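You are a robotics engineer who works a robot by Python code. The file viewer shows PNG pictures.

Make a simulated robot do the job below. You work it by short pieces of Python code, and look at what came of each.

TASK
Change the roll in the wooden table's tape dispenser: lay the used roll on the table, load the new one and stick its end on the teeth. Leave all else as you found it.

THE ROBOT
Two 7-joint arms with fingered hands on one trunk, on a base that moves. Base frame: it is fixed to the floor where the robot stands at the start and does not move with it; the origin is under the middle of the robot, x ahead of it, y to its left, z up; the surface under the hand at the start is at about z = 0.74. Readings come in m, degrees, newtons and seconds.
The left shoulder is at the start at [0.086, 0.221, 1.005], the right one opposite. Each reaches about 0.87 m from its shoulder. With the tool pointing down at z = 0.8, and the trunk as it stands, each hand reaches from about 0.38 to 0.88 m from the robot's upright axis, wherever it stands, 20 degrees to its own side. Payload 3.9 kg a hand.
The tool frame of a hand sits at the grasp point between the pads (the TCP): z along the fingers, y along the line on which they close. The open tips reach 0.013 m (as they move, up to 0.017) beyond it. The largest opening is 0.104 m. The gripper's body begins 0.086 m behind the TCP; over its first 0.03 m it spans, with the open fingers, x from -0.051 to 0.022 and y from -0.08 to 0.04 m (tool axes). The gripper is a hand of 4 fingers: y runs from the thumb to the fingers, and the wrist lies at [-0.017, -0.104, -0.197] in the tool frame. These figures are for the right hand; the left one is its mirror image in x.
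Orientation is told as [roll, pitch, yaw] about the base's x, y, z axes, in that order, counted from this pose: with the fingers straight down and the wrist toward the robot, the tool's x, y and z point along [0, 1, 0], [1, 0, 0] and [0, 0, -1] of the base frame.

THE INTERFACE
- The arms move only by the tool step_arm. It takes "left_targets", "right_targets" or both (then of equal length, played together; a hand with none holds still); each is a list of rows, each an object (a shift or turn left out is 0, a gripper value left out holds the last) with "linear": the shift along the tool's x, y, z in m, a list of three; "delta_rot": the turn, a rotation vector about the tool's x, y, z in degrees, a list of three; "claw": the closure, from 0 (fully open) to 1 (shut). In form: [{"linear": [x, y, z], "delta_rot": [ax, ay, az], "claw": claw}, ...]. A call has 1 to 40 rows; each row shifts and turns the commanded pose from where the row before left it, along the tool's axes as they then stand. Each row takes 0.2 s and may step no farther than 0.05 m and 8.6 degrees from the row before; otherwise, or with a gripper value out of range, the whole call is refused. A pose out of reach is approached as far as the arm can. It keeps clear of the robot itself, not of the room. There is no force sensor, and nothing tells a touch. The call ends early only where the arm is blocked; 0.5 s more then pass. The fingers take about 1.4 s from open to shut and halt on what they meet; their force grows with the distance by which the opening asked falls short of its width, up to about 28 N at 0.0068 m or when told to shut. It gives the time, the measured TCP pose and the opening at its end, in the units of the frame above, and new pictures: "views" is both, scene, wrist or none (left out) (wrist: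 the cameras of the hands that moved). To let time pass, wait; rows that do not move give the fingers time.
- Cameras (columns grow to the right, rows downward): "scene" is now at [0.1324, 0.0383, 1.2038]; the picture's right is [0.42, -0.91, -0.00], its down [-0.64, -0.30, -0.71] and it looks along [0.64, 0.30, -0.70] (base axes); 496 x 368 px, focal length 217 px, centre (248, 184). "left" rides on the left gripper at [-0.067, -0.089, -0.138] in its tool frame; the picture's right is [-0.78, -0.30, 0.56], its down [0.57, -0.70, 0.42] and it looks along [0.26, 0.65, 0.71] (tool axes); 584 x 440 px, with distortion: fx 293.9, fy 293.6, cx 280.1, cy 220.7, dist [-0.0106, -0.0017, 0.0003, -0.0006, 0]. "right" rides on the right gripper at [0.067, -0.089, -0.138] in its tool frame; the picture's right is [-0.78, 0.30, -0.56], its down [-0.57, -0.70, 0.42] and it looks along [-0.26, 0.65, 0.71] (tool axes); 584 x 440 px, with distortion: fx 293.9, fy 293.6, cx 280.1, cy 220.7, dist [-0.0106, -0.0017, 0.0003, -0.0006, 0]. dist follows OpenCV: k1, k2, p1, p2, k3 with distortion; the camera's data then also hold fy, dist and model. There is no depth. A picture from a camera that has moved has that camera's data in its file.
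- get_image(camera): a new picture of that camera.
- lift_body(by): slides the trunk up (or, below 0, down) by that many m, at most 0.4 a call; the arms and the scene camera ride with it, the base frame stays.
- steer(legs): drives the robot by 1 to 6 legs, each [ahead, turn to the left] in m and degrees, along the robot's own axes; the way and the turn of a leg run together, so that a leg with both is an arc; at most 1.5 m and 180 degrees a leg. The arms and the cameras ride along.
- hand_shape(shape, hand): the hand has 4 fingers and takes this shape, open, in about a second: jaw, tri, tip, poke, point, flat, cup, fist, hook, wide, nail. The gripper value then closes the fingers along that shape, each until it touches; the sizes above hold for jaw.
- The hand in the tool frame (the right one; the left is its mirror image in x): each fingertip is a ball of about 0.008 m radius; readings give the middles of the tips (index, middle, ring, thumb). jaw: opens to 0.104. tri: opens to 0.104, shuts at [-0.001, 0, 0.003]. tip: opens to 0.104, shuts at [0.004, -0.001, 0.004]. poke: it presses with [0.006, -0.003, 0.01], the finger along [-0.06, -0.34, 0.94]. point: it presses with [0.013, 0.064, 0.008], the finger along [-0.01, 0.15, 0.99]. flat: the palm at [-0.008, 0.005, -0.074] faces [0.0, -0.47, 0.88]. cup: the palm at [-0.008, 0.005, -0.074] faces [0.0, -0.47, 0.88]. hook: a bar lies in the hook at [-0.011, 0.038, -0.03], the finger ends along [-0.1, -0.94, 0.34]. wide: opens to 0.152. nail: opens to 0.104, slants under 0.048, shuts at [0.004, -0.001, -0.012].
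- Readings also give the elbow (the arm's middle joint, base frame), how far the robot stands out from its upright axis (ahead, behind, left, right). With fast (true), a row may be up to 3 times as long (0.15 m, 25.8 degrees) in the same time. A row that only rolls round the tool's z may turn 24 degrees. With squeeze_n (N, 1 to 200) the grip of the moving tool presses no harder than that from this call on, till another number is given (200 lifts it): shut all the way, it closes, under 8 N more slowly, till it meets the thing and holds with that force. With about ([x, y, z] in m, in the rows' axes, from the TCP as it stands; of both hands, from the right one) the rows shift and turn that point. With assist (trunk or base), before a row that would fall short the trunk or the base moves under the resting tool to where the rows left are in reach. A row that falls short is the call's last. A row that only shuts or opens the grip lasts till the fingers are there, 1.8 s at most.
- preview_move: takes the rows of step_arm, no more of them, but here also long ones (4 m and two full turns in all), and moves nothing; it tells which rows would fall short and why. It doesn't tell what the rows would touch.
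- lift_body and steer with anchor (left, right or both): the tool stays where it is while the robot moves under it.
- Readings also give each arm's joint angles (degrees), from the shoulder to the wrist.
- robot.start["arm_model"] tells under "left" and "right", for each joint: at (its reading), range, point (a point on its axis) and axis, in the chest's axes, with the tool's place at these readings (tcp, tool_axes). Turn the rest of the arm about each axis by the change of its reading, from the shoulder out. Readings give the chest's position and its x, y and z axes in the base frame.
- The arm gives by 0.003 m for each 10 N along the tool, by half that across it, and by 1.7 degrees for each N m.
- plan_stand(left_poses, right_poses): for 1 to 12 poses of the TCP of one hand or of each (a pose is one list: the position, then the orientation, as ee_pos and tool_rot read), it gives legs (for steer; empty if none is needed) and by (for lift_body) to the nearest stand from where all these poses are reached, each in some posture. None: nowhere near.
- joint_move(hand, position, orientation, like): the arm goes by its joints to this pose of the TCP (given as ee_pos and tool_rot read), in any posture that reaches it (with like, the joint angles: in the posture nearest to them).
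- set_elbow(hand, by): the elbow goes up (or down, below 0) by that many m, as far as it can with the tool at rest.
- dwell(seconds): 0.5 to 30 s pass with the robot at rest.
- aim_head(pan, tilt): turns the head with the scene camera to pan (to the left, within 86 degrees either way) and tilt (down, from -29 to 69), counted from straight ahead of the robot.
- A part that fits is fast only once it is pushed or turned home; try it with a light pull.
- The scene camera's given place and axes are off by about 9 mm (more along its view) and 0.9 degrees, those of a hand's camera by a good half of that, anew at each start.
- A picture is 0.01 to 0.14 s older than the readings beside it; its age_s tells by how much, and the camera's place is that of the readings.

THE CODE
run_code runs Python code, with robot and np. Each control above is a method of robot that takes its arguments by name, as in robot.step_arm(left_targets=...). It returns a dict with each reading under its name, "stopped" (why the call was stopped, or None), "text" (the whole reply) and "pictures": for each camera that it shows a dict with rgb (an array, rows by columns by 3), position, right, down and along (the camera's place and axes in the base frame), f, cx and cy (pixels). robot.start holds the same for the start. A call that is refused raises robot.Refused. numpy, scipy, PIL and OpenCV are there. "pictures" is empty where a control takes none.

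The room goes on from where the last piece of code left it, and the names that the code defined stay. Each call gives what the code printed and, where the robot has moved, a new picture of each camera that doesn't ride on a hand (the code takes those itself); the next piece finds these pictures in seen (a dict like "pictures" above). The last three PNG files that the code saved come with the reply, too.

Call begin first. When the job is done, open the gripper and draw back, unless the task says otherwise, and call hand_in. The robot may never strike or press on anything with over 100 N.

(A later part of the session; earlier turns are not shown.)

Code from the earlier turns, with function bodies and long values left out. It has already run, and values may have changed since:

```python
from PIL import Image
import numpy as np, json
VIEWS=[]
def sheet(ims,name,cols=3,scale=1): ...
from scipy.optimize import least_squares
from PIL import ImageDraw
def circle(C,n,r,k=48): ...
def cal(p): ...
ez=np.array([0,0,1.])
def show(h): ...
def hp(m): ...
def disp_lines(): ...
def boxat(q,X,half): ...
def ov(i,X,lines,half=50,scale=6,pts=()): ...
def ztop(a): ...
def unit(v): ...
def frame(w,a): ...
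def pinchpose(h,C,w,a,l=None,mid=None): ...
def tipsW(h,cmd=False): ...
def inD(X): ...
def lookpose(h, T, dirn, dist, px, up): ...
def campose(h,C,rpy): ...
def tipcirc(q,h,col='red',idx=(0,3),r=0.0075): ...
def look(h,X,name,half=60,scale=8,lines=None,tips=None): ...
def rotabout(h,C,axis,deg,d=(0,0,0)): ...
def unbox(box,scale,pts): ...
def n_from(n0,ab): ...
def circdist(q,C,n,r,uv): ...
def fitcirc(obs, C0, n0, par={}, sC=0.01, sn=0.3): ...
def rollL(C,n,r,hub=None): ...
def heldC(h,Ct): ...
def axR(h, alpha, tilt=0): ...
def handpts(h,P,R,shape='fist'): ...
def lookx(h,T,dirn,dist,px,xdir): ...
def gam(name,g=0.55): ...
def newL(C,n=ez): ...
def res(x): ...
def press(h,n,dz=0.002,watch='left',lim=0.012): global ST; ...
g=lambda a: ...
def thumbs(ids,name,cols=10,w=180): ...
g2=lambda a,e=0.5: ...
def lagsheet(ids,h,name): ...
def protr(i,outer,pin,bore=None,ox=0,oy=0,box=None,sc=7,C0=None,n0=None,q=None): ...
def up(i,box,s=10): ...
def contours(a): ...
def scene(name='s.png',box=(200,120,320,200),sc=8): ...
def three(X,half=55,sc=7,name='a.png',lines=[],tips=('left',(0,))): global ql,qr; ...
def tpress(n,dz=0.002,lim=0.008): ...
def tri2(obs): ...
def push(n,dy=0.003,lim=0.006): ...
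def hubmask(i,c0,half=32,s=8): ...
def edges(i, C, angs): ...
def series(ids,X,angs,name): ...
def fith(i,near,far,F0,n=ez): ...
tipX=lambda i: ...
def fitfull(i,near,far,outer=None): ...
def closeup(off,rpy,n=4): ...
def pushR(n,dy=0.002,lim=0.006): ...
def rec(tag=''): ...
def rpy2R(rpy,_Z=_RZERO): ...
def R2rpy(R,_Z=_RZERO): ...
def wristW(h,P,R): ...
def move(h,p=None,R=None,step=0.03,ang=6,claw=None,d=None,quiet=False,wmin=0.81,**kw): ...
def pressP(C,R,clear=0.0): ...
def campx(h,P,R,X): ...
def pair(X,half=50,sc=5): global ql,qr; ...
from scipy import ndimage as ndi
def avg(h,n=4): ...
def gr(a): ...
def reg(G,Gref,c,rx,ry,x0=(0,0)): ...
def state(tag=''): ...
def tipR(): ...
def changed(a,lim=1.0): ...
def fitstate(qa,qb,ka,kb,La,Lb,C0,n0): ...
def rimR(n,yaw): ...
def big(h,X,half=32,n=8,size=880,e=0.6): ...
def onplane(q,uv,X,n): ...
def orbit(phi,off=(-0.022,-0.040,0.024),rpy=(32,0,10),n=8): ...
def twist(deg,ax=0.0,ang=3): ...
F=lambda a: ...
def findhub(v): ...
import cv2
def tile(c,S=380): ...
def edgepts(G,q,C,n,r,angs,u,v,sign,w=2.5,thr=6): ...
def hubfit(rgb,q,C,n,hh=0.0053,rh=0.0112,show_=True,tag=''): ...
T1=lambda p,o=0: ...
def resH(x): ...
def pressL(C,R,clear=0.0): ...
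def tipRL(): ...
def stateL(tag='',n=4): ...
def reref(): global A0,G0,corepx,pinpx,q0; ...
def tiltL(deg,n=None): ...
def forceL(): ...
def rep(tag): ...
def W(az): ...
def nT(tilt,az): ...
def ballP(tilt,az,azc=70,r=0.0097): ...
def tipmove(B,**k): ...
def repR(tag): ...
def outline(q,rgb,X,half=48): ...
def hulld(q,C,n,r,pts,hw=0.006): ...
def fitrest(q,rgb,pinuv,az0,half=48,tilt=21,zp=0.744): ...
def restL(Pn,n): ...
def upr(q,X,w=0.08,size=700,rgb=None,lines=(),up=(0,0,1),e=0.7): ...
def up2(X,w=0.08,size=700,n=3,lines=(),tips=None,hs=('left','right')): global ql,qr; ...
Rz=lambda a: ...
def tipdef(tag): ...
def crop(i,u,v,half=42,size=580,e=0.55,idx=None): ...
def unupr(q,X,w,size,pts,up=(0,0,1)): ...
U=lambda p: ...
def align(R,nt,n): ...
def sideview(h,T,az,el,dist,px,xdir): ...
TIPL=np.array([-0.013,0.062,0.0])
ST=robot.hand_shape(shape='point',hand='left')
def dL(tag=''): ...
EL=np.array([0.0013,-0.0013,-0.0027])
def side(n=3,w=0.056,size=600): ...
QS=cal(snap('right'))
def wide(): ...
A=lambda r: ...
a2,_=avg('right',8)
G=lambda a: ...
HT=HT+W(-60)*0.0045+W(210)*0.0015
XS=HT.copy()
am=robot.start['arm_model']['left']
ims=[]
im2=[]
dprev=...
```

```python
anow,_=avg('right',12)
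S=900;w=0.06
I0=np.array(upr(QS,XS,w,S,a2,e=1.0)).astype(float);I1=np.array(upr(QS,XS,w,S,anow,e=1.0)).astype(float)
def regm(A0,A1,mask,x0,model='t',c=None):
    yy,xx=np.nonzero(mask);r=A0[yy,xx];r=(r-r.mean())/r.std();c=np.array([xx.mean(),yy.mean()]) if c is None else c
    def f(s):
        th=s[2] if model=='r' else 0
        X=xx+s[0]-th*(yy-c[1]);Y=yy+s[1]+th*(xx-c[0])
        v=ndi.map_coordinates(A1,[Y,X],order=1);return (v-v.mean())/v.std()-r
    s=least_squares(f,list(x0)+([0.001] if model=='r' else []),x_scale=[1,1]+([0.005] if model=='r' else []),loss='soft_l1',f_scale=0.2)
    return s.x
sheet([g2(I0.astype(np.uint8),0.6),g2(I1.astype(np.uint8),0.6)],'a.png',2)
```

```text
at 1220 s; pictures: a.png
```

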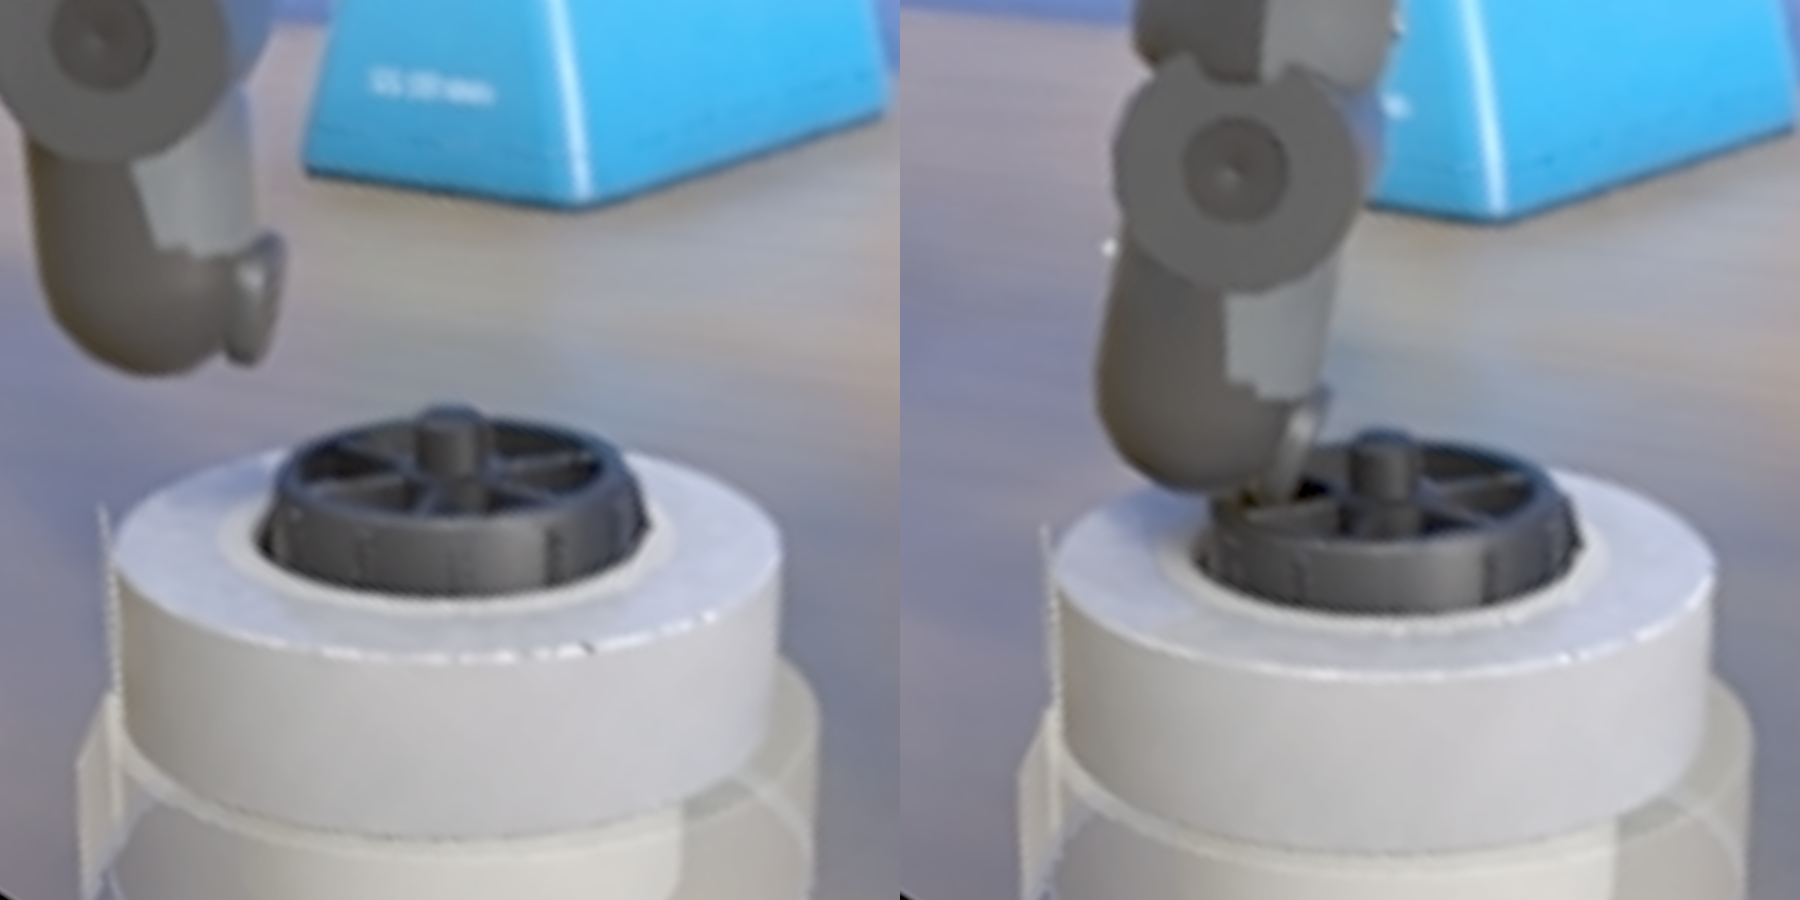

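```python
def bm(*boxes):
    m=np.zeros((S,S),bool)
    for x0,y0,x1,y1 in boxes: m[y0:y1:2,x0:x1:2]=True
    return m
g=lambda I:I[...,2]*0.6+I[...,1]*0.4
c=np.array([450,600]);mm=w/S*1000
def rel(I0,I1,x0):
  for nm,m,mod in[('pin',bm((425,395,490,440)),'t'),('hub top R',bm((500,415,610,470)),'t'),('hub front edge',bm((330,495,590,535)),'t'),('nub',bm((625,490,665,545)),'t'),('core front',bm((270,565,640,615)),'r'),('roll R edge',bm((750,490,800,640)),'t'),('roll L',bm((90,500,150,690)),'t'),('roll front',bm((150,600,750,690)),'r'),('disp',bm((480,150,860,225)),'t')]:
    x=regm(g(I0),g(I1),m,x0 if nm!='disp' else(15,12),mod,c);print(nm,np.round(x[:2]*mm,2),np.round(np.degrees(x[2:]),2))
rel(I0,I1,(35,22))
```

```text
pin [2.17 1.51] []
hub top R [2.02 1.5 ] []
hub front edge [2.4 1.6] []
nub [2.17 1.23] []
core front [2.15 1.18] [0.7]
roll R edge [2.21 1.5 ] []
roll L [2.65 1.03] []
roll front [1.92 1.18] [1.04]
disp [0.97 0.9 ] []
at 1220 s; pictures: none, as the robot has not moved
```

```python
ST=robot.dwell(seconds=25);dL()
an2,_=avg('right',12)
I2=np.array(upr(QS,XS,w,S,an2,e=1.0)).astype(float)
rel(I0,I2,(35,22))
sheet([g2(I1.astype(np.uint8),0.6),g2(I2.astype(np.uint8),0.6)],'a.png',2)
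```

```text
cmd z 0.7896 defl mm (dorsal,side,z) [ 7.4 -2.2 20.1] Fz~48 finger [-0.2 -0.4  1.2] rot [-3.8 -0.3  0.6]
pin [2.08 1.37] []
hub top R [1.94 1.35] []
hub front edge [2.23 1.5 ] []
nub [1.97 1.1 ] []
core front [2.24 1.04] [0.19]
roll R edge [2.05 1.32] []
roll L [2.53 0.92] []
roll front [1.24 1.02] [1.95]
disp [0.66 0.81] []
at 1245 s; pictures: scene, a.png
```

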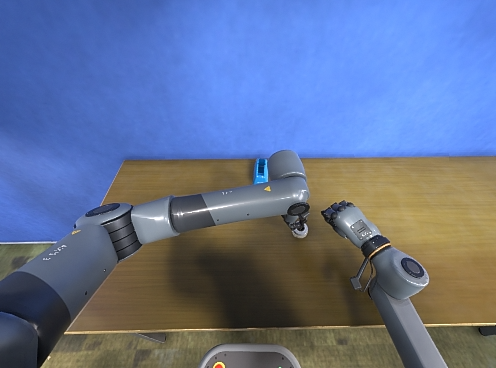

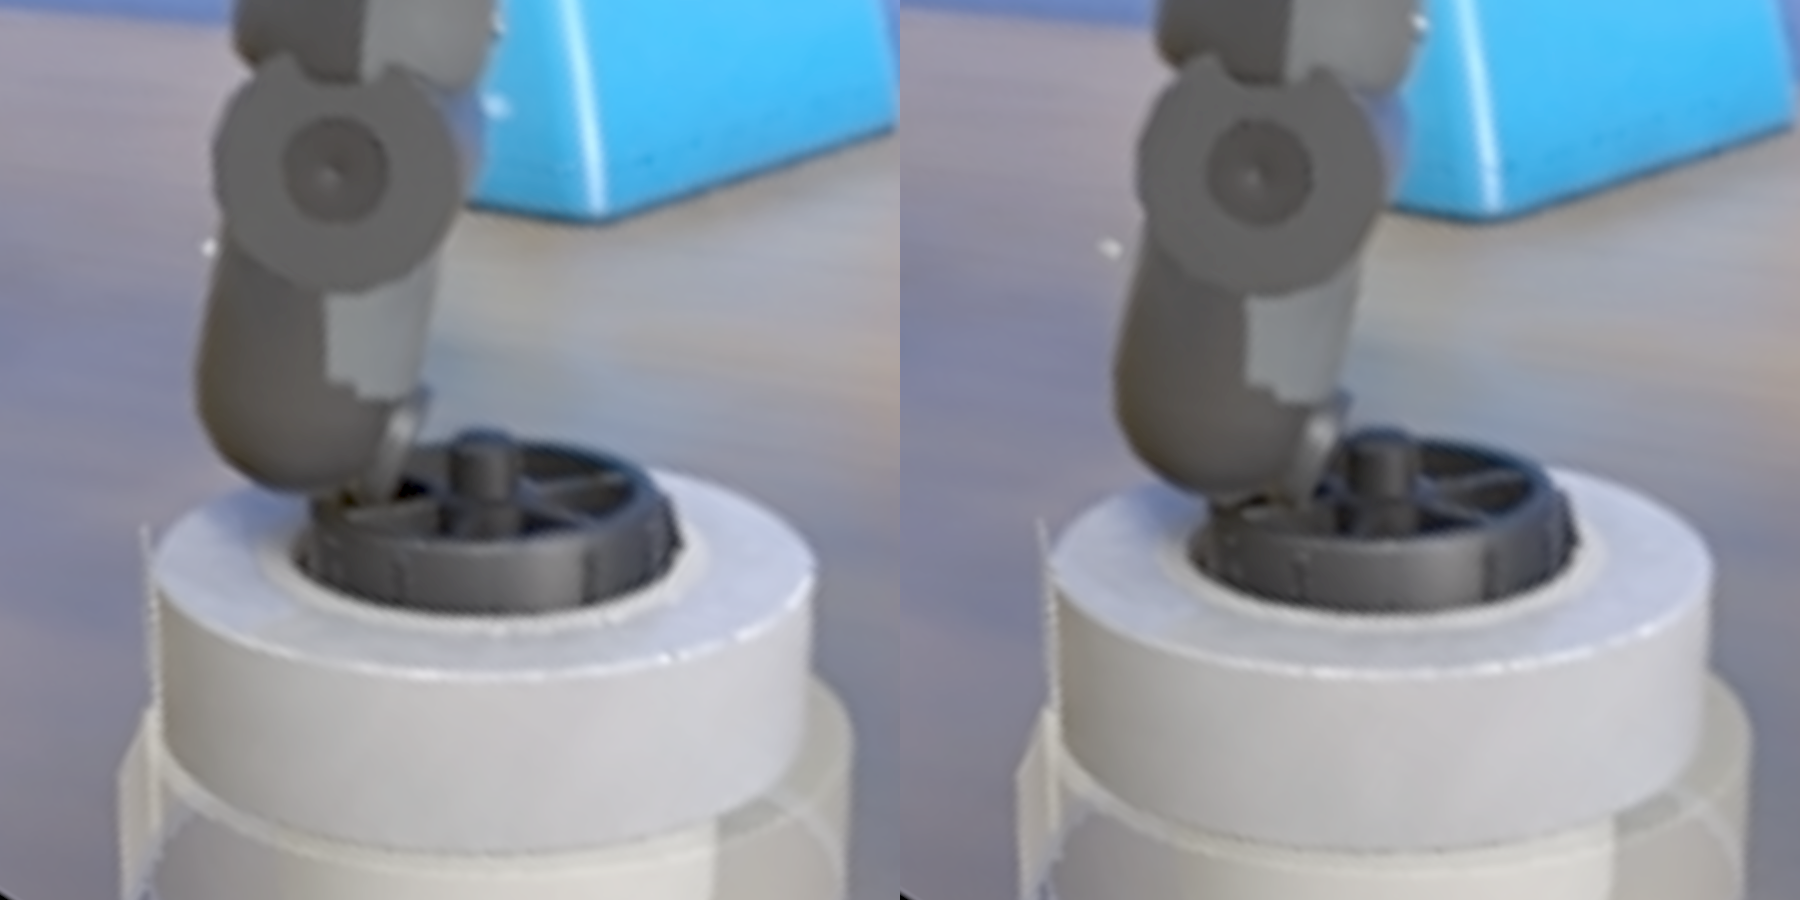

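```python
move('left',d=W(-60)*0.006+[0,0,0.0195],step=0.004,quiet=True);dL()
move('left',d=[0,0,0.015],step=0.004,quiet=True);dL()
a3,_=avg('right',12)
I3=np.array(upr(QS,XS,w,S,a3,e=1.0)).astype(float)
rel(I0,I3,(15,5))
sel=[];last=None
for i,v in enumerate(VIEWS[:1088]):
    if i<125 or v['hand']!='right': continue
    p=np.array(v['position'])
    if last is None or np.linalg.norm(p-last)>0.03: sel.append(i);last=p
print(len(sel),sel)
ims=[]
for i in sel[:48]:
    im=Image.fromarray(VIEWS[i]['rgb']).resize((292,220));ImageDraw.Draw(im).text((3,3),str(i),fill='red',font_size=22);ims.append(np.array(im))
sheet(ims,'a.png',6)
```

```text
cmd z 0.8091 defl mm (dorsal,side,z) [ 1.4 -0.1  2.4] Fz~6 finger [ 0.3  1.6 -1.5] rot [ 0.1 -0.2  0.2]
 cmd z 0.8241 defl mm (dorsal,side,z) [-0.  -1.   0.9] Fz~2 finger [-0.2  0.8 -0.3] rot [ 0.3 -0.2  0.2]
pin [0.58 0.04] []
hub top R [0.55 0.04] []
hub front edge [0.52 0.04] []
nub [0.52 0.02] []
core front [ 0.68 -0.  ] [-0.07]
roll R edge [0.68 0.1 ] []
roll L [ 0.61 -0.05] []
roll front [ 0.09 -0.01] [0.9]
disp [-0.01 -0.  ] []
51 [125, 127, 128, 131, 186, 196, 198, 199, 203, 221, 239, 240, 246, 273, 276, 291, 297, 328, 329, 331, 335, 339, 340, 344, 348, 351, 353, 372, 376, 384, 568, 570, 572, 586, 617, 665, 678, 679, 687, 711, 720, 726, 750, 751, 764, 776, 942, 974, 984, 1014, 1082]
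at 1248 s; pictures: scene, a.png
```

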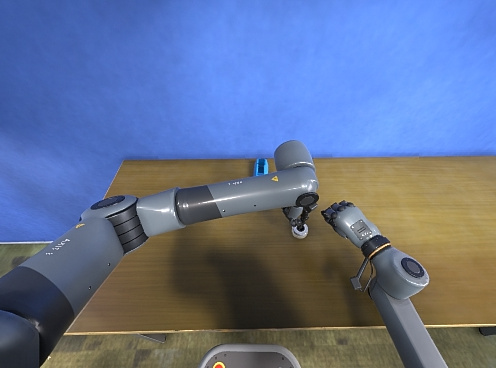

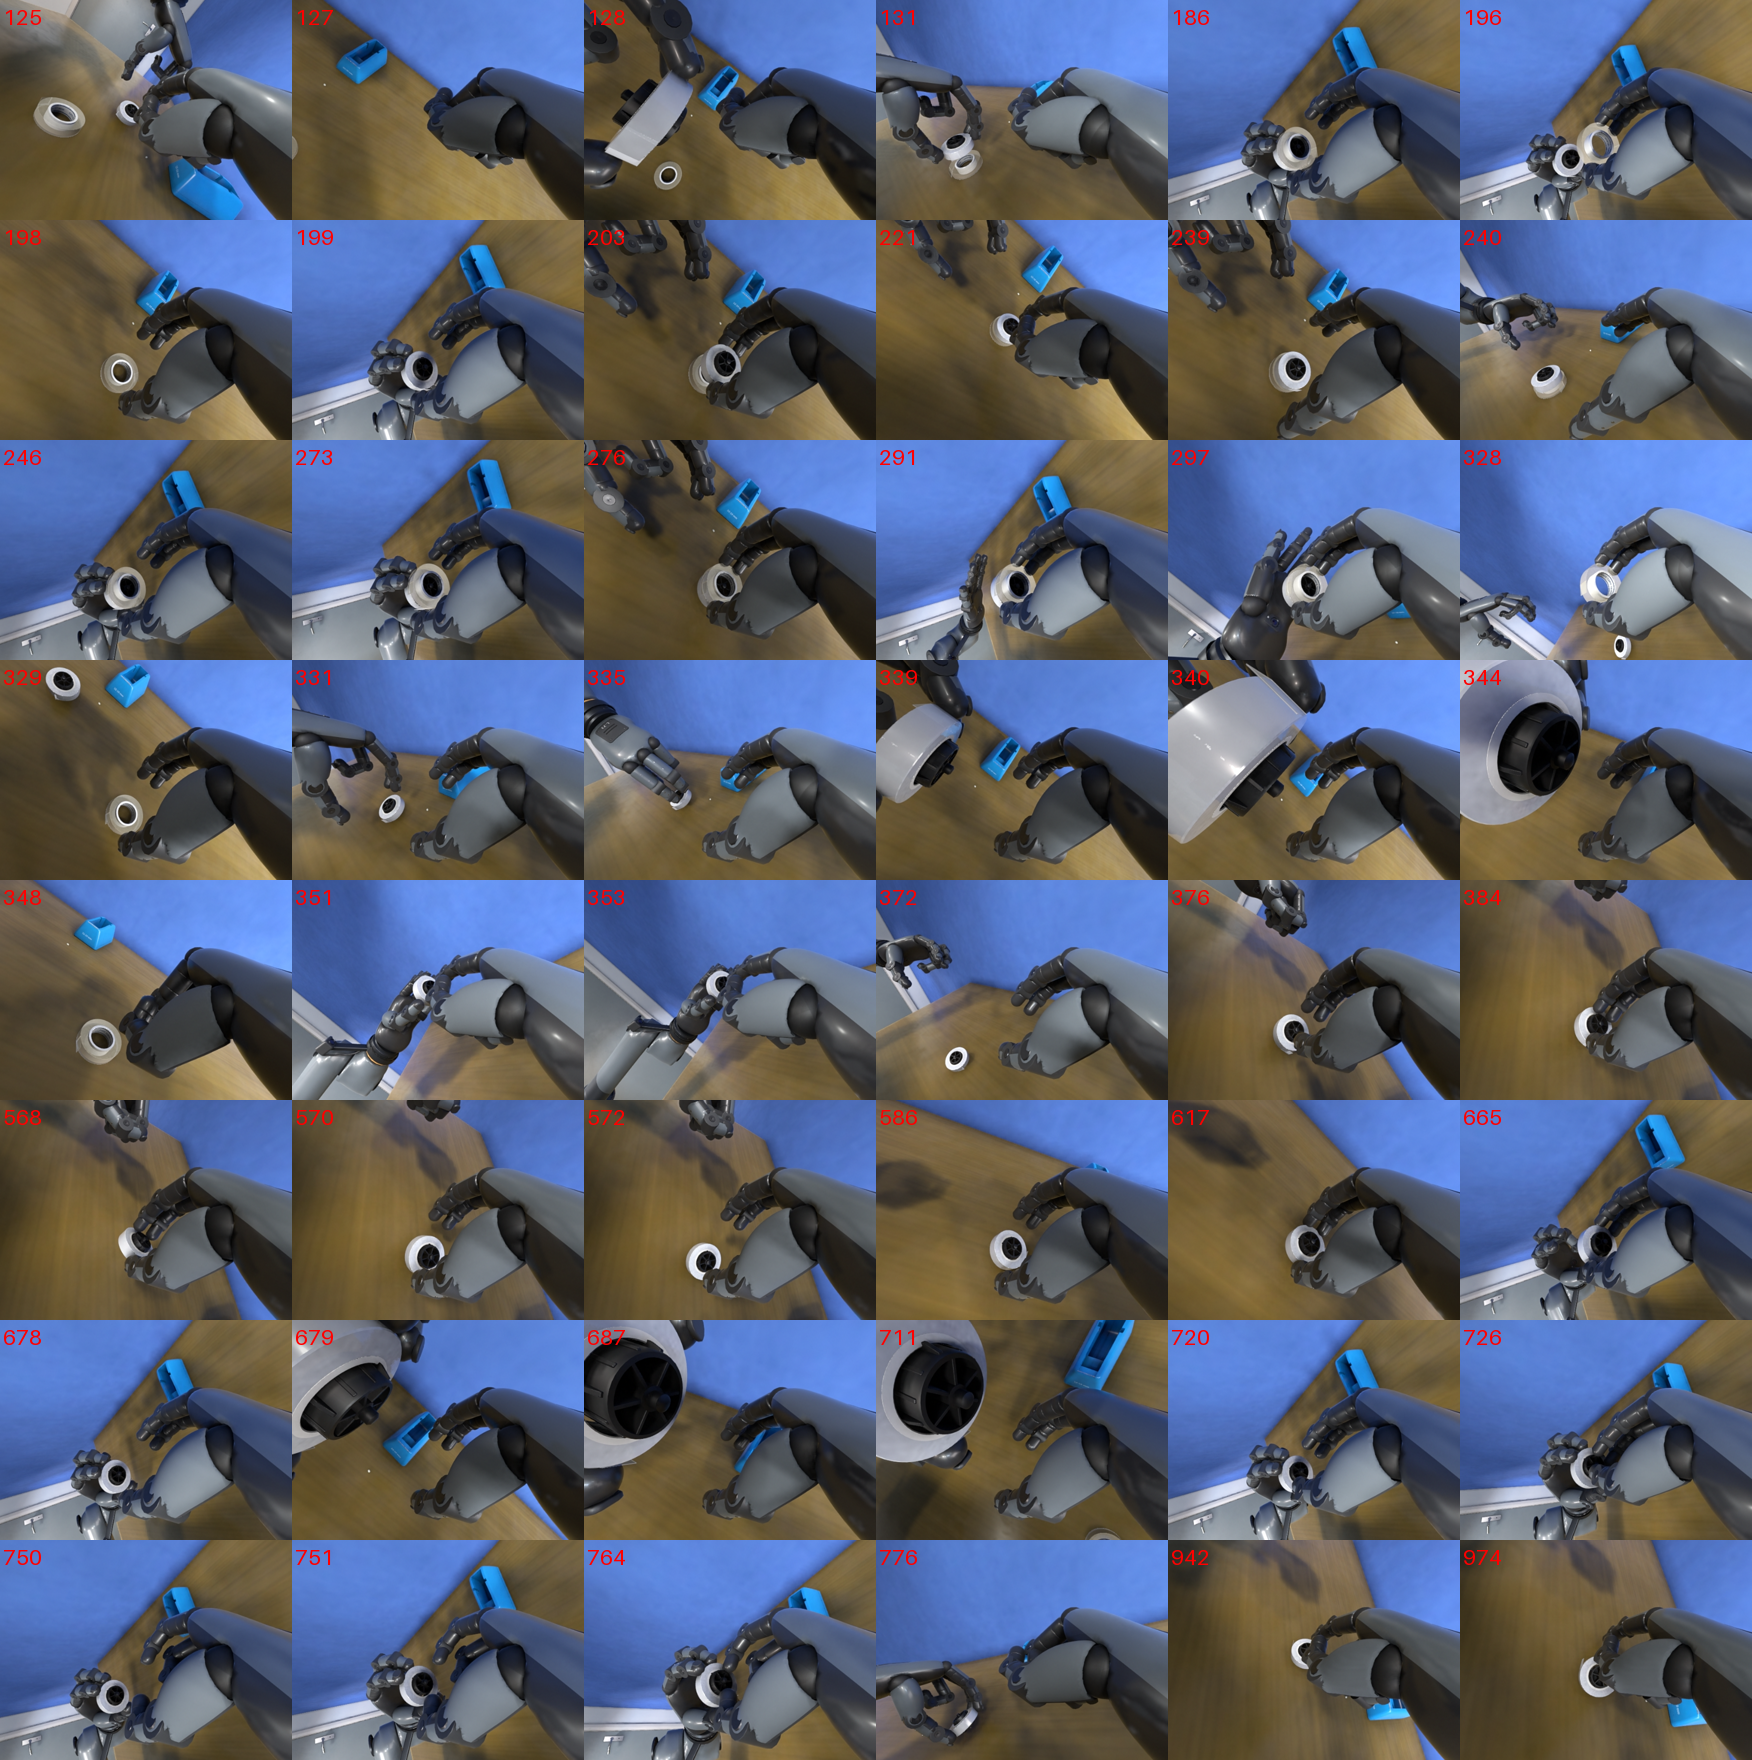

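```python
def runof(i):
    p=np.array(VIEWS[i]['position']);return [j for j in range(i,i+14) if VIEWS[j]['hand']=='right' and np.linalg.norm(np.array(VIEWS[j]['position'])-p)<1e-6 and np.abs(VIEWS[j]['rgb'].astype(float)-VIEWS[i]['rgb']).mean()<4]
L=[(344,160,180,125),(679,110,140,125),(687,115,145,125),(711,90,140,125)]
print([runof(i) for i,*_ in L])
sheet([crop(i,u,v,h,880,0.42,runof(i)) for i,u,v,h in L],'a.png',2)
```

```text
[[344, 346], [679, 680], [687, 690, 692, 694], [711, 712, 715, 716]]
at 1248 s; pictures: a.png
```

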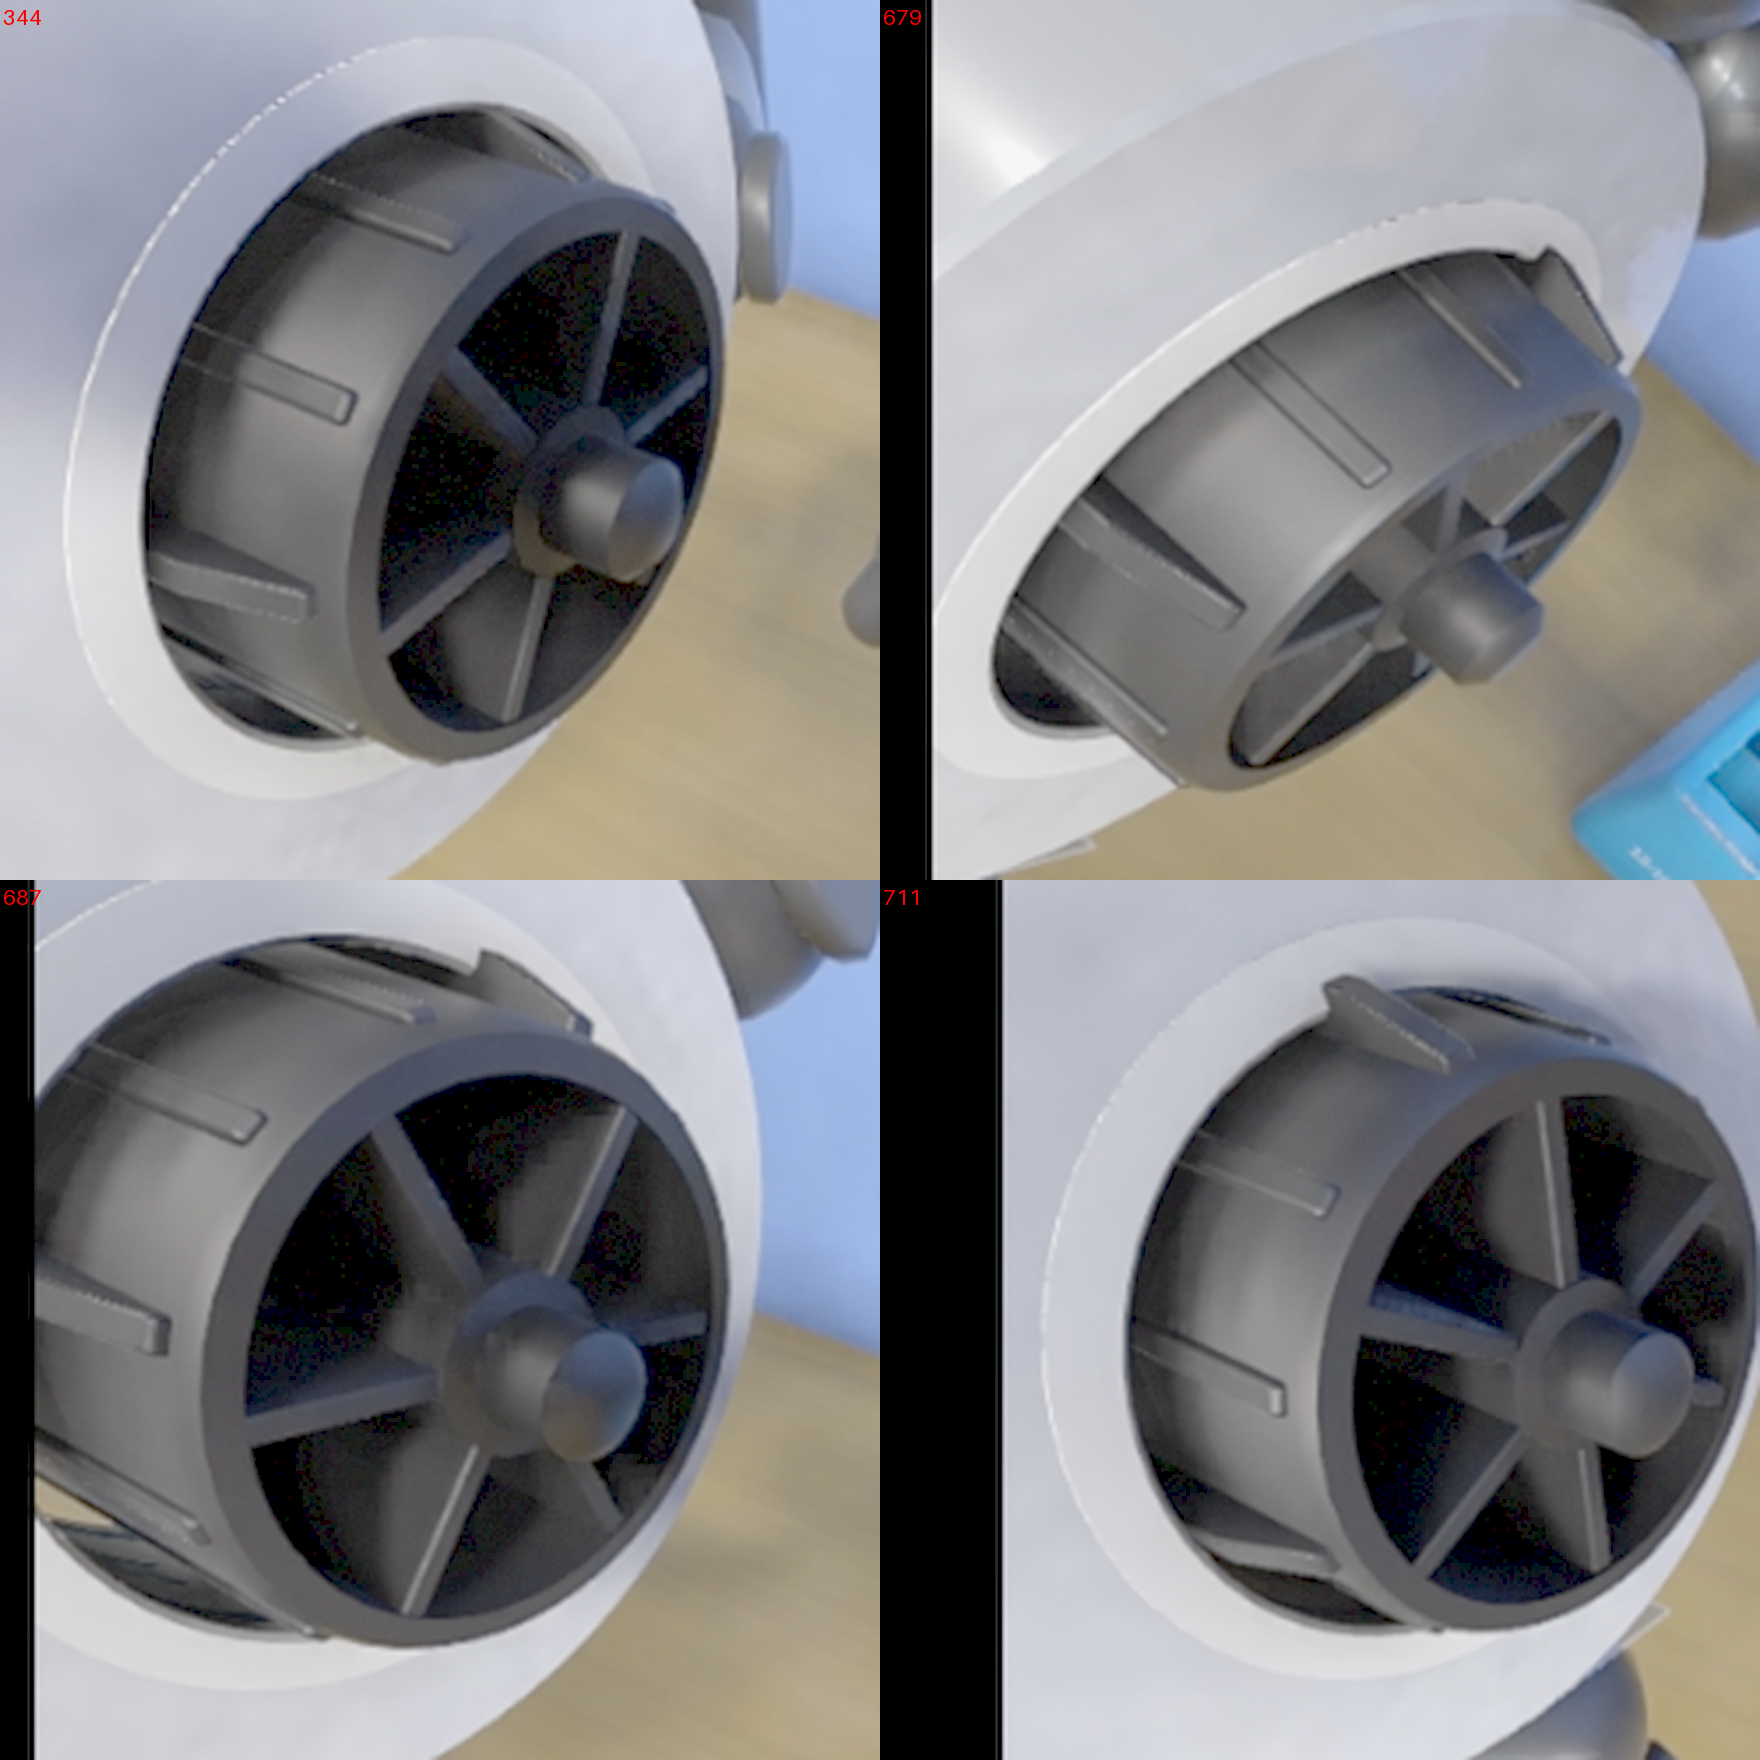

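```python
idx=[i for i in range(1150,len(VIEWS)) if VIEWS[i]['hand']=='right']
runs=[]
for i in idx:
    if runs and i==runs[-1][-1]+1 and len(runs[-1])<12: runs[-1].append(i)
    else: runs.append([i])
def lastleft(i):
    for j in range(i,0,-1):
        if VIEWS[j]['hand']=='left':
            l=cal(VIEWS[j]);Pc,Rc=VIEWS[j]['cmd'];return ((l['P']+l['R']@TIPL)-(Pc+Rc@TIPL+EL))[2]/0.00042-1.5
ms={'pin':bm((440,395,490,440)),'topR':bm((500,415,610,470)),'hfront':bm((380,497,590,535)),'core':bm((300,570,610,615)),'R':bm((740,480,800,640)),'L':bm((90,500,160,690)),'rfront':bm((200,630,700,680))}
g0=g(I0)
for r in runs:
    if len(r)<3: continue
    I=g(np.array(upr(QS,XS,w,S,A(r),e=1.0)).astype(float))
    T=g0[540:700,90:810].astype(np.float32);res=cv2.matchTemplate(np.pad(I,100,'edge').astype(np.float32),T,cv2.TM_CCOEFF_NORMED);yy,xx=np.unravel_index(res.argmax(),res.shape);x0=(xx-190,yy-640)
    D={k:regm(g0,I,m,x0)*mm for k,m in ms.items()}
    cen=(D['R']+D['L'])/2
    print(r[0],'F %3.0f'%lastleft(r[0]),'roll',np.round(cen,2),'rot %.1f'%np.degrees((D['R'][1]-D['L'][1])/44),'front-cen %.2f'%(D['rfront'][1]-cen[1]),'| hfront-core %.2f'%(D['hfront'][1]-D['core'][1]),'pin-cen',np.round(D['pin']-cen,2),'topR-cen',np.round(D['topR']-cen,2))
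```

```text
1154 F   2 roll [-4.34 -1.58] rot -2.0 front-cen 1.03 | hfront-core -0.53 pin-cen [-0.2  -0.56] topR-cen [ 0.06 -0.88]
1161 F   1 roll [-4.37 -1.42] rot -2.6 front-cen 0.85 | hfront-core -0.56 pin-cen [-0.22 -0.76] topR-cen [ 0.05 -1.09]
1165 F   1 roll [-4.46 -1.23] rot -3.0 front-cen 0.58 | hfront-core -0.61 pin-cen [-0.48 -0.8 ] topR-cen [ 0.03 -1.12]
1169 F   4 roll [-4.22 -0.86] rot -2.2 front-cen 0.10 | hfront-core -0.41 pin-cen [-0.23 -0.54] topR-cen [ 0.13 -0.61]
1173 F   5 roll [-3.9  -0.09] rot -0.5 front-cen -0.09 | hfront-core 0.07 pin-cen [ 0.09 -0.05] topR-cen [ 0.14 -0.01]
1177 F   9 roll [-2.79 -0.01] rot -0.3 front-cen -0.17 | hfront-core 0.27 pin-cen [-0.25  0.04] topR-cen [-0.18  0.04]
1181 F  15 roll [-1.11  0.27] rot -0.2 front-cen -0.15 | hfront-core 0.26 pin-cen [-0.17  0.03] topR-cen [-0.26  0.02]
1185 F  20 roll [-1.01  0.33] rot -0.3 front-cen -0.16 | hfront-core 0.27 pin-cen [-0.22  0.04] topR-cen [-0.25  0.06]
1190 F  23 roll [-1.02  0.36] rot -0.3 front-cen -0.17 | hfront-core 0.29 pin-cen [-0.22  0.04] topR-cen [-0.23  0.06]
1195 F  22 roll [-1.03  0.37] rot -0.2 front-cen -0.16 | hfront-core 0.29 pin-cen [-0.22  0.07] topR-cen [-0.27  0.08]
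1200 F  29 roll [-0.79  0.44] rot -0.2 front-cen -0.08 | hfront-core 0.36 pin-cen [-0.23  0.12] topR-cen [-0.22  0.11]
1205 F  35 roll [-0.3   0.72] rot -0.4 front-cen -0.15 | hfront-core 0.34 pin-cen [-0.19  0.1 ] topR-cen [-0.27  0.06]
1210 F  43 roll [-0.44  0.71] rot -0.4 front-cen -0.19 | hfront-core 0.36 pin-cen [-0.14  0.1 ] topR-cen [-0.25  0.04]
1225 F  12 roll [-1.48  2.04] rot -4.0 front-cen -1.46 | hfront-core 0.13 pin-cen [-0.27 -1.39] topR-cen [-0.3  -1.37]
1232 F  -0 roll [0. 0.] rot 0.0 front-cen 0.00 | hfront-core 0.00 pin-cen [0. 0.] topR-cen [0. 0.]
1241 F   1 roll [-0.41 -0.28] rot 0.1 front-cen -0.08 | hfront-core -0.00 pin-cen [-0.03 -0.04] topR-cen [-0.05 -0.02]
1250 F   2 roll [-0.06 -0.08] rot 0.1 front-cen -0.01 | hfront-core -0.01 pin-cen [-0.11 -0.11] topR-cen [-0.02 -0.04]
1254 F   1 roll [-0.07 -0.11] rot 0.1 front-cen -0.00 | hfront-core -0.00 pin-cen [-0.13 -0.1 ] topR-cen [-0.02 -0.03]
1258 F   4 roll [-0.06 -0.11] rot 0.1 front-cen -0.01 | hfront-core 0.07 pin-cen [-0.07 -0.04] topR-cen [-0.03  0.02]
1262 F   6 roll [ 0.27 -0.02] rot 0.2 front-cen 0.04 | hfront-core 0.33 pin-cen [-0.32  0.26] topR-cen [-0.32  0.3 ]
1266 F   9 roll [ 0.27 -0.08] rot 0.2 front-cen -0.00 | hfront-core 0.34 pin-cen [-0.31  0.24] topR-cen [-0.3   0.26]
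1271 F  18 roll [0.39 0.08] rot 0.3 front-cen -0.01 | hfront-core 0.35 pin-cen [-0.39  0.21] topR-cen [-0.32  0.25]
1276 F  25 roll [1.24 0.56] rot 0.4 front-cen -0.07 | hfront-core 0.37 pin-cen [-0.28  0.21] topR-cen [-0.35  0.22]
1281 F  31 roll [1.36 0.66] rot 0.3 front-cen -0.05 | hfront-core 0.41 pin-cen [-0.27  0.24] topR-cen [-0.45  0.23]
1286 F  36 roll [1.42 0.59] rot 0.5 front-cen -0.04 | hfront-core 0.44 pin-cen [-0.24  0.23] topR-cen [-0.4   0.27]
1291 F  42 roll [2.13 1.11] rot 0.5 front-cen -0.06 | hfront-core 0.41 pin-cen [-0.25  0.24] topR-cen [-0.44  0.22]
1296 F  48 roll [2.43 1.27] rot 0.6 front-cen -0.08 | hfront-core 0.42 pin-cen [-0.21  0.26] topR-cen [-0.41  0.23]
1308 F  48 roll [2.43 1.27] rot 0.6 front-cen -0.08 | hfront-core 0.42 pin-cen [-0.22  0.26] topR-cen [-0.41  0.23]
1313 F  48 roll [2.3  1.13] rot 0.5 front-cen -0.07 | hfront-core 0.46 pin-cen [-0.18  0.26] topR-cen [-0.4   0.22]
1327 F   1 roll [0.65 0.01] rot 0.2 front-cen -0.03 | hfront-core 0.04 pin-cen [-0.06  0.04] topR-cen [-0.09  0.03]
at 1248 s; pictures: none, as the robot has not moved
```

```python
move('left',d=[0,0,0.004],quiet=True)
ims=up2(HT,0.06,600,n=4,hs=('left',),lines=[(circle(HT,ez,0.0113),'orange'),([HT-[0,0,0.0053],HT-[0,0,0.0053]+W(-50)*0.018],'red')])
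move('left',d=W(-60)*0.0165+W(30)*0.002,step=0.008,quiet=True)
move('left',d=[0,0,-0.011],step=0.005,quiet=True);dL()
ims+=[side(4,0.056,600),wide()]
sheet(ims,'a.png',3)
```

```text
cmd z 0.8171 defl mm (dorsal,side,z) [ 0.3 -0.8  0.5] Fz~1 finger [-0.2  0.8 -0.3] rot [ 0.3 -0.2  0.2]
at 1251 s; pictures: scene, a.png
```

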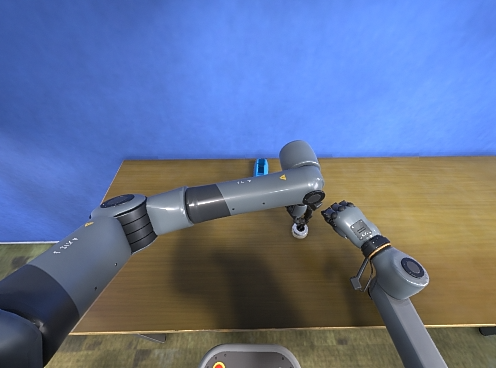

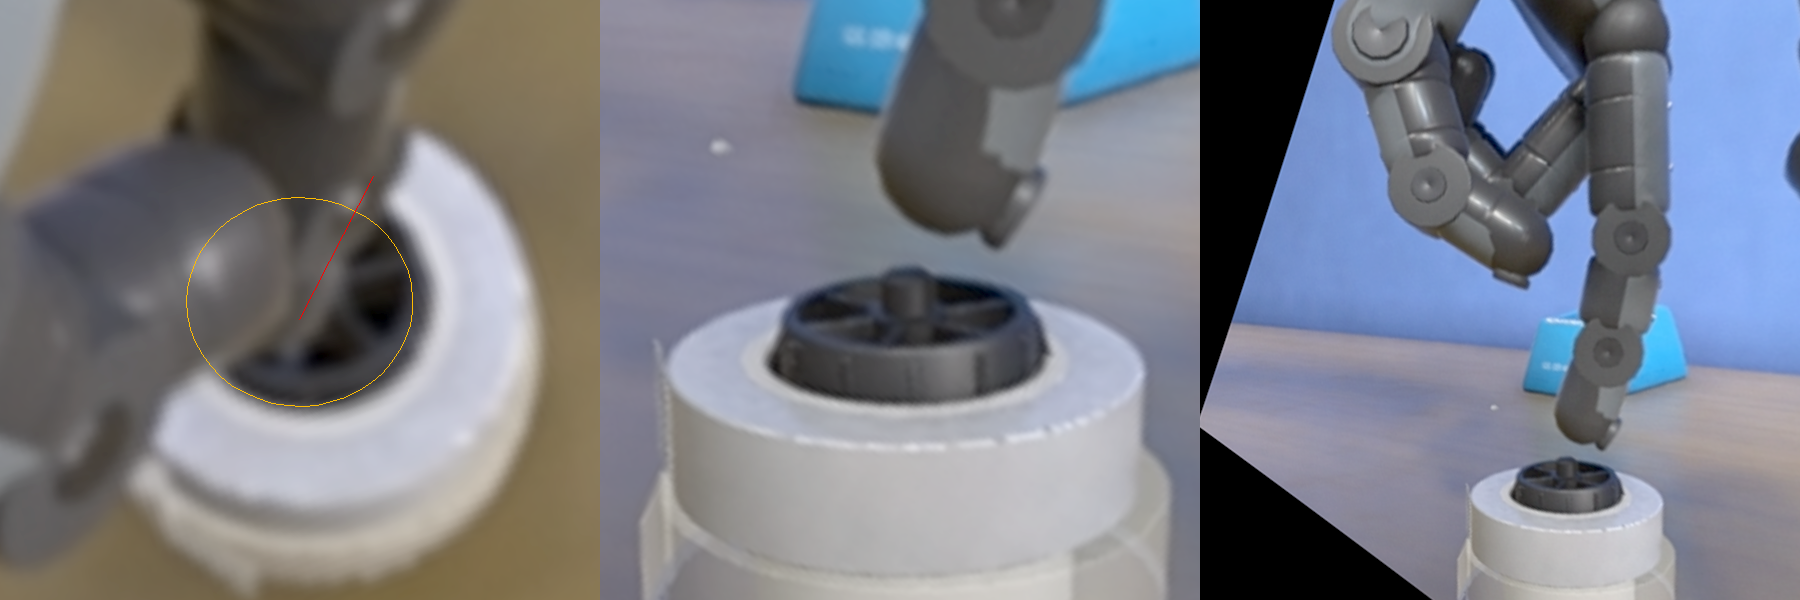

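```python
ms={'topL':bm((280,430,370,490)),'hfront':bm((330,497,520,535)),'core':bm((300,570,610,615)),'R':bm((740,480,800,640)),'L':bm((90,500,160,690)),'rfront':bm((200,630,700,680))}
def hubm(n=5,size=600):
    a,_=avg('right',n);I=g(np.array(upr(QS,XS,w,S,a,e=1.0)).astype(float))
    T=g0[570:700,90:810].astype(np.float32);res=cv2.matchTemplate(np.pad(I,100,'edge').astype(np.float32),T,cv2.TM_CCOEFF_NORMED);yy,xx=np.unravel_index(res.argmax(),res.shape);x0=(xx-190,yy-670)
    D={k:regm(g0,I,m,x0)*mm for k,m in ms.items()};cen=(D['R']+D['L'])/2
    print('    roll',np.round(cen,2),'rot %.1f'%np.degrees((D['R'][1]-D['L'][1])/44),'| hfront-core %.2f'%(D['hfront'][1]-D['core'][1]),'topL-cen',np.round(D['topL']-cen,2))
    return upr(QS,XS+W(-60)*0.002,0.056,size,a,e=0.65)
ims=[]
for dz,b in[(0.006,0),(0.002,0),(0.002,0.0005),(0.002,0.001),(0.002,0.001),(0.002,0.001)]:
    move('left',d=W(120)*b+[0,0,-dz],step=0.004,quiet=True);d=dL();ims.append(hubm())
sheet(ims,'a.png',3)
```

```text
cmd z 0.8111 defl mm (dorsal,side,z) [ 1.8 -0.6  0.2] Fz~0 finger [-0.2  0.8 -0.3] rot [ 0.4 -0.3  0.2]
    roll [ 0.63 -0.09] rot 0.2 | hfront-core 0.12 topL-cen [-0.    0.01]
 cmd z 0.8091 defl mm (dorsal,side,z) [ 3.1 -0.6  2. ] Fz~5 finger [-0.2  0.8 -0.3] rot [ 0.2 -0.3  0.2]
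    roll [-1.52  0.08] rot 0.2 | hfront-core 0.31 topL-cen [-0.25  0.28]
 cmd z 0.8071 defl mm (dorsal,side,z) [ 1.5 -1.4  1.7] Fz~4 finger [0.  1.2 0. ] rot [-0.1 -0.2  0.2]
    roll [-1.45  0.07] rot 0.2 | hfront-core 1.64 topL-cen [-0.6   1.61]
 cmd z 0.8051 defl mm (dorsal,side,z) [ 1.8 -1.1  2.2] Fz~5 finger [-0.2  0.1  0.4] rot [-0.2 -0.3  0.1]
    roll [-1.52  0.17] rot 0.2 | hfront-core -0.04 topL-cen [-0.7   2.28]
 cmd z 0.8031 defl mm (dorsal,side,z) [ 3.4 -1.7  4. ] Fz~10 finger [-0.2  0.1  0.4] rot [-0.6 -0.2  0.2]
    roll [-1.6   0.09] rot 0.5 | hfront-core -1.67 topL-cen [-0.55  2.57]
 cmd z 0.8011 defl mm (dorsal,side,z) [ 5.5 -0.7  5.7] Fz~14 finger [-0.1  0.9  0.6] rot [-1.  -0.3  0.2]
    roll [-0.73 -0.43] rot 1.7 | hfront-core -1.14 topL-cen [0.08 2.7 ]
at 1255 s; pictures: scene, a.png
```

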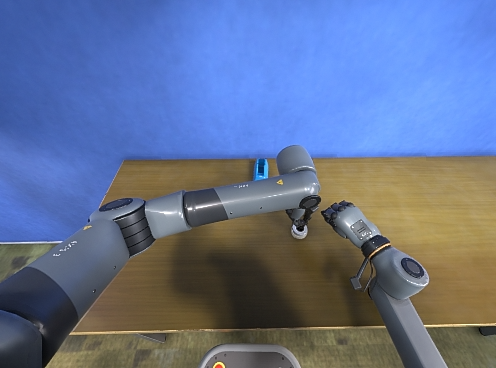

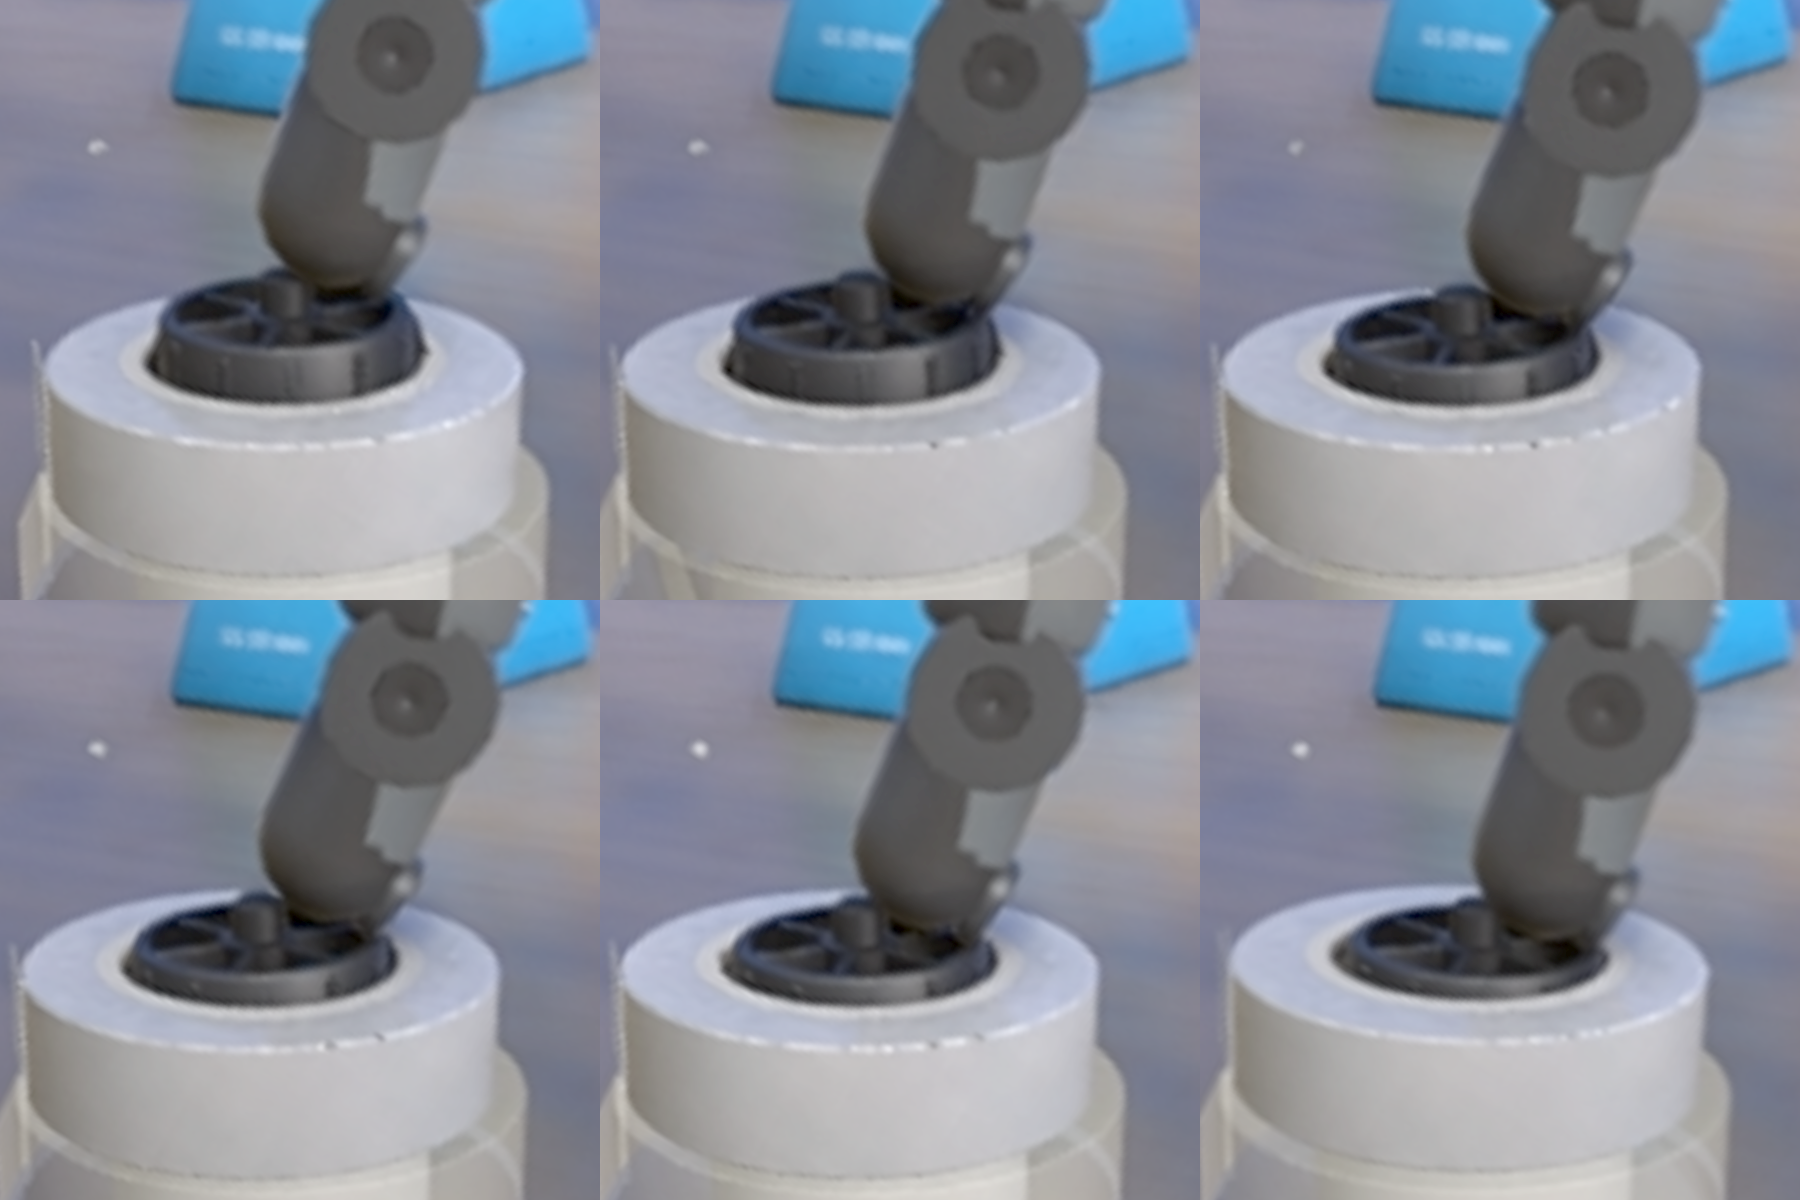

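```python
move('left',d=W(-60)*0.0025+[0,0,0.007],step=0.003,quiet=True);dL()
move('left',d=[0,0,0.02],step=0.005,quiet=True)
move('left',d=W(30)*0.03+W(-60)*0.01+[0,0,0.01],step=0.015,quiet=True)
a,_=avg('right',10)
sheet([upr(QS,XS-[0,0,0.009],0.062,900,a,e=0.6)]+up2(HT,0.06,900,n=8,hs=('left',)),'a.png',2)
```

```text
cmd z 0.8081 defl mm (dorsal,side,z) [ 0.7  0.9 -0.3] Fz~-1 finger [ 0.6 -0.4 -0.4] rot [ 0.3 -0.3  0.1]
at 1259 s; pictures: scene, a.png
```

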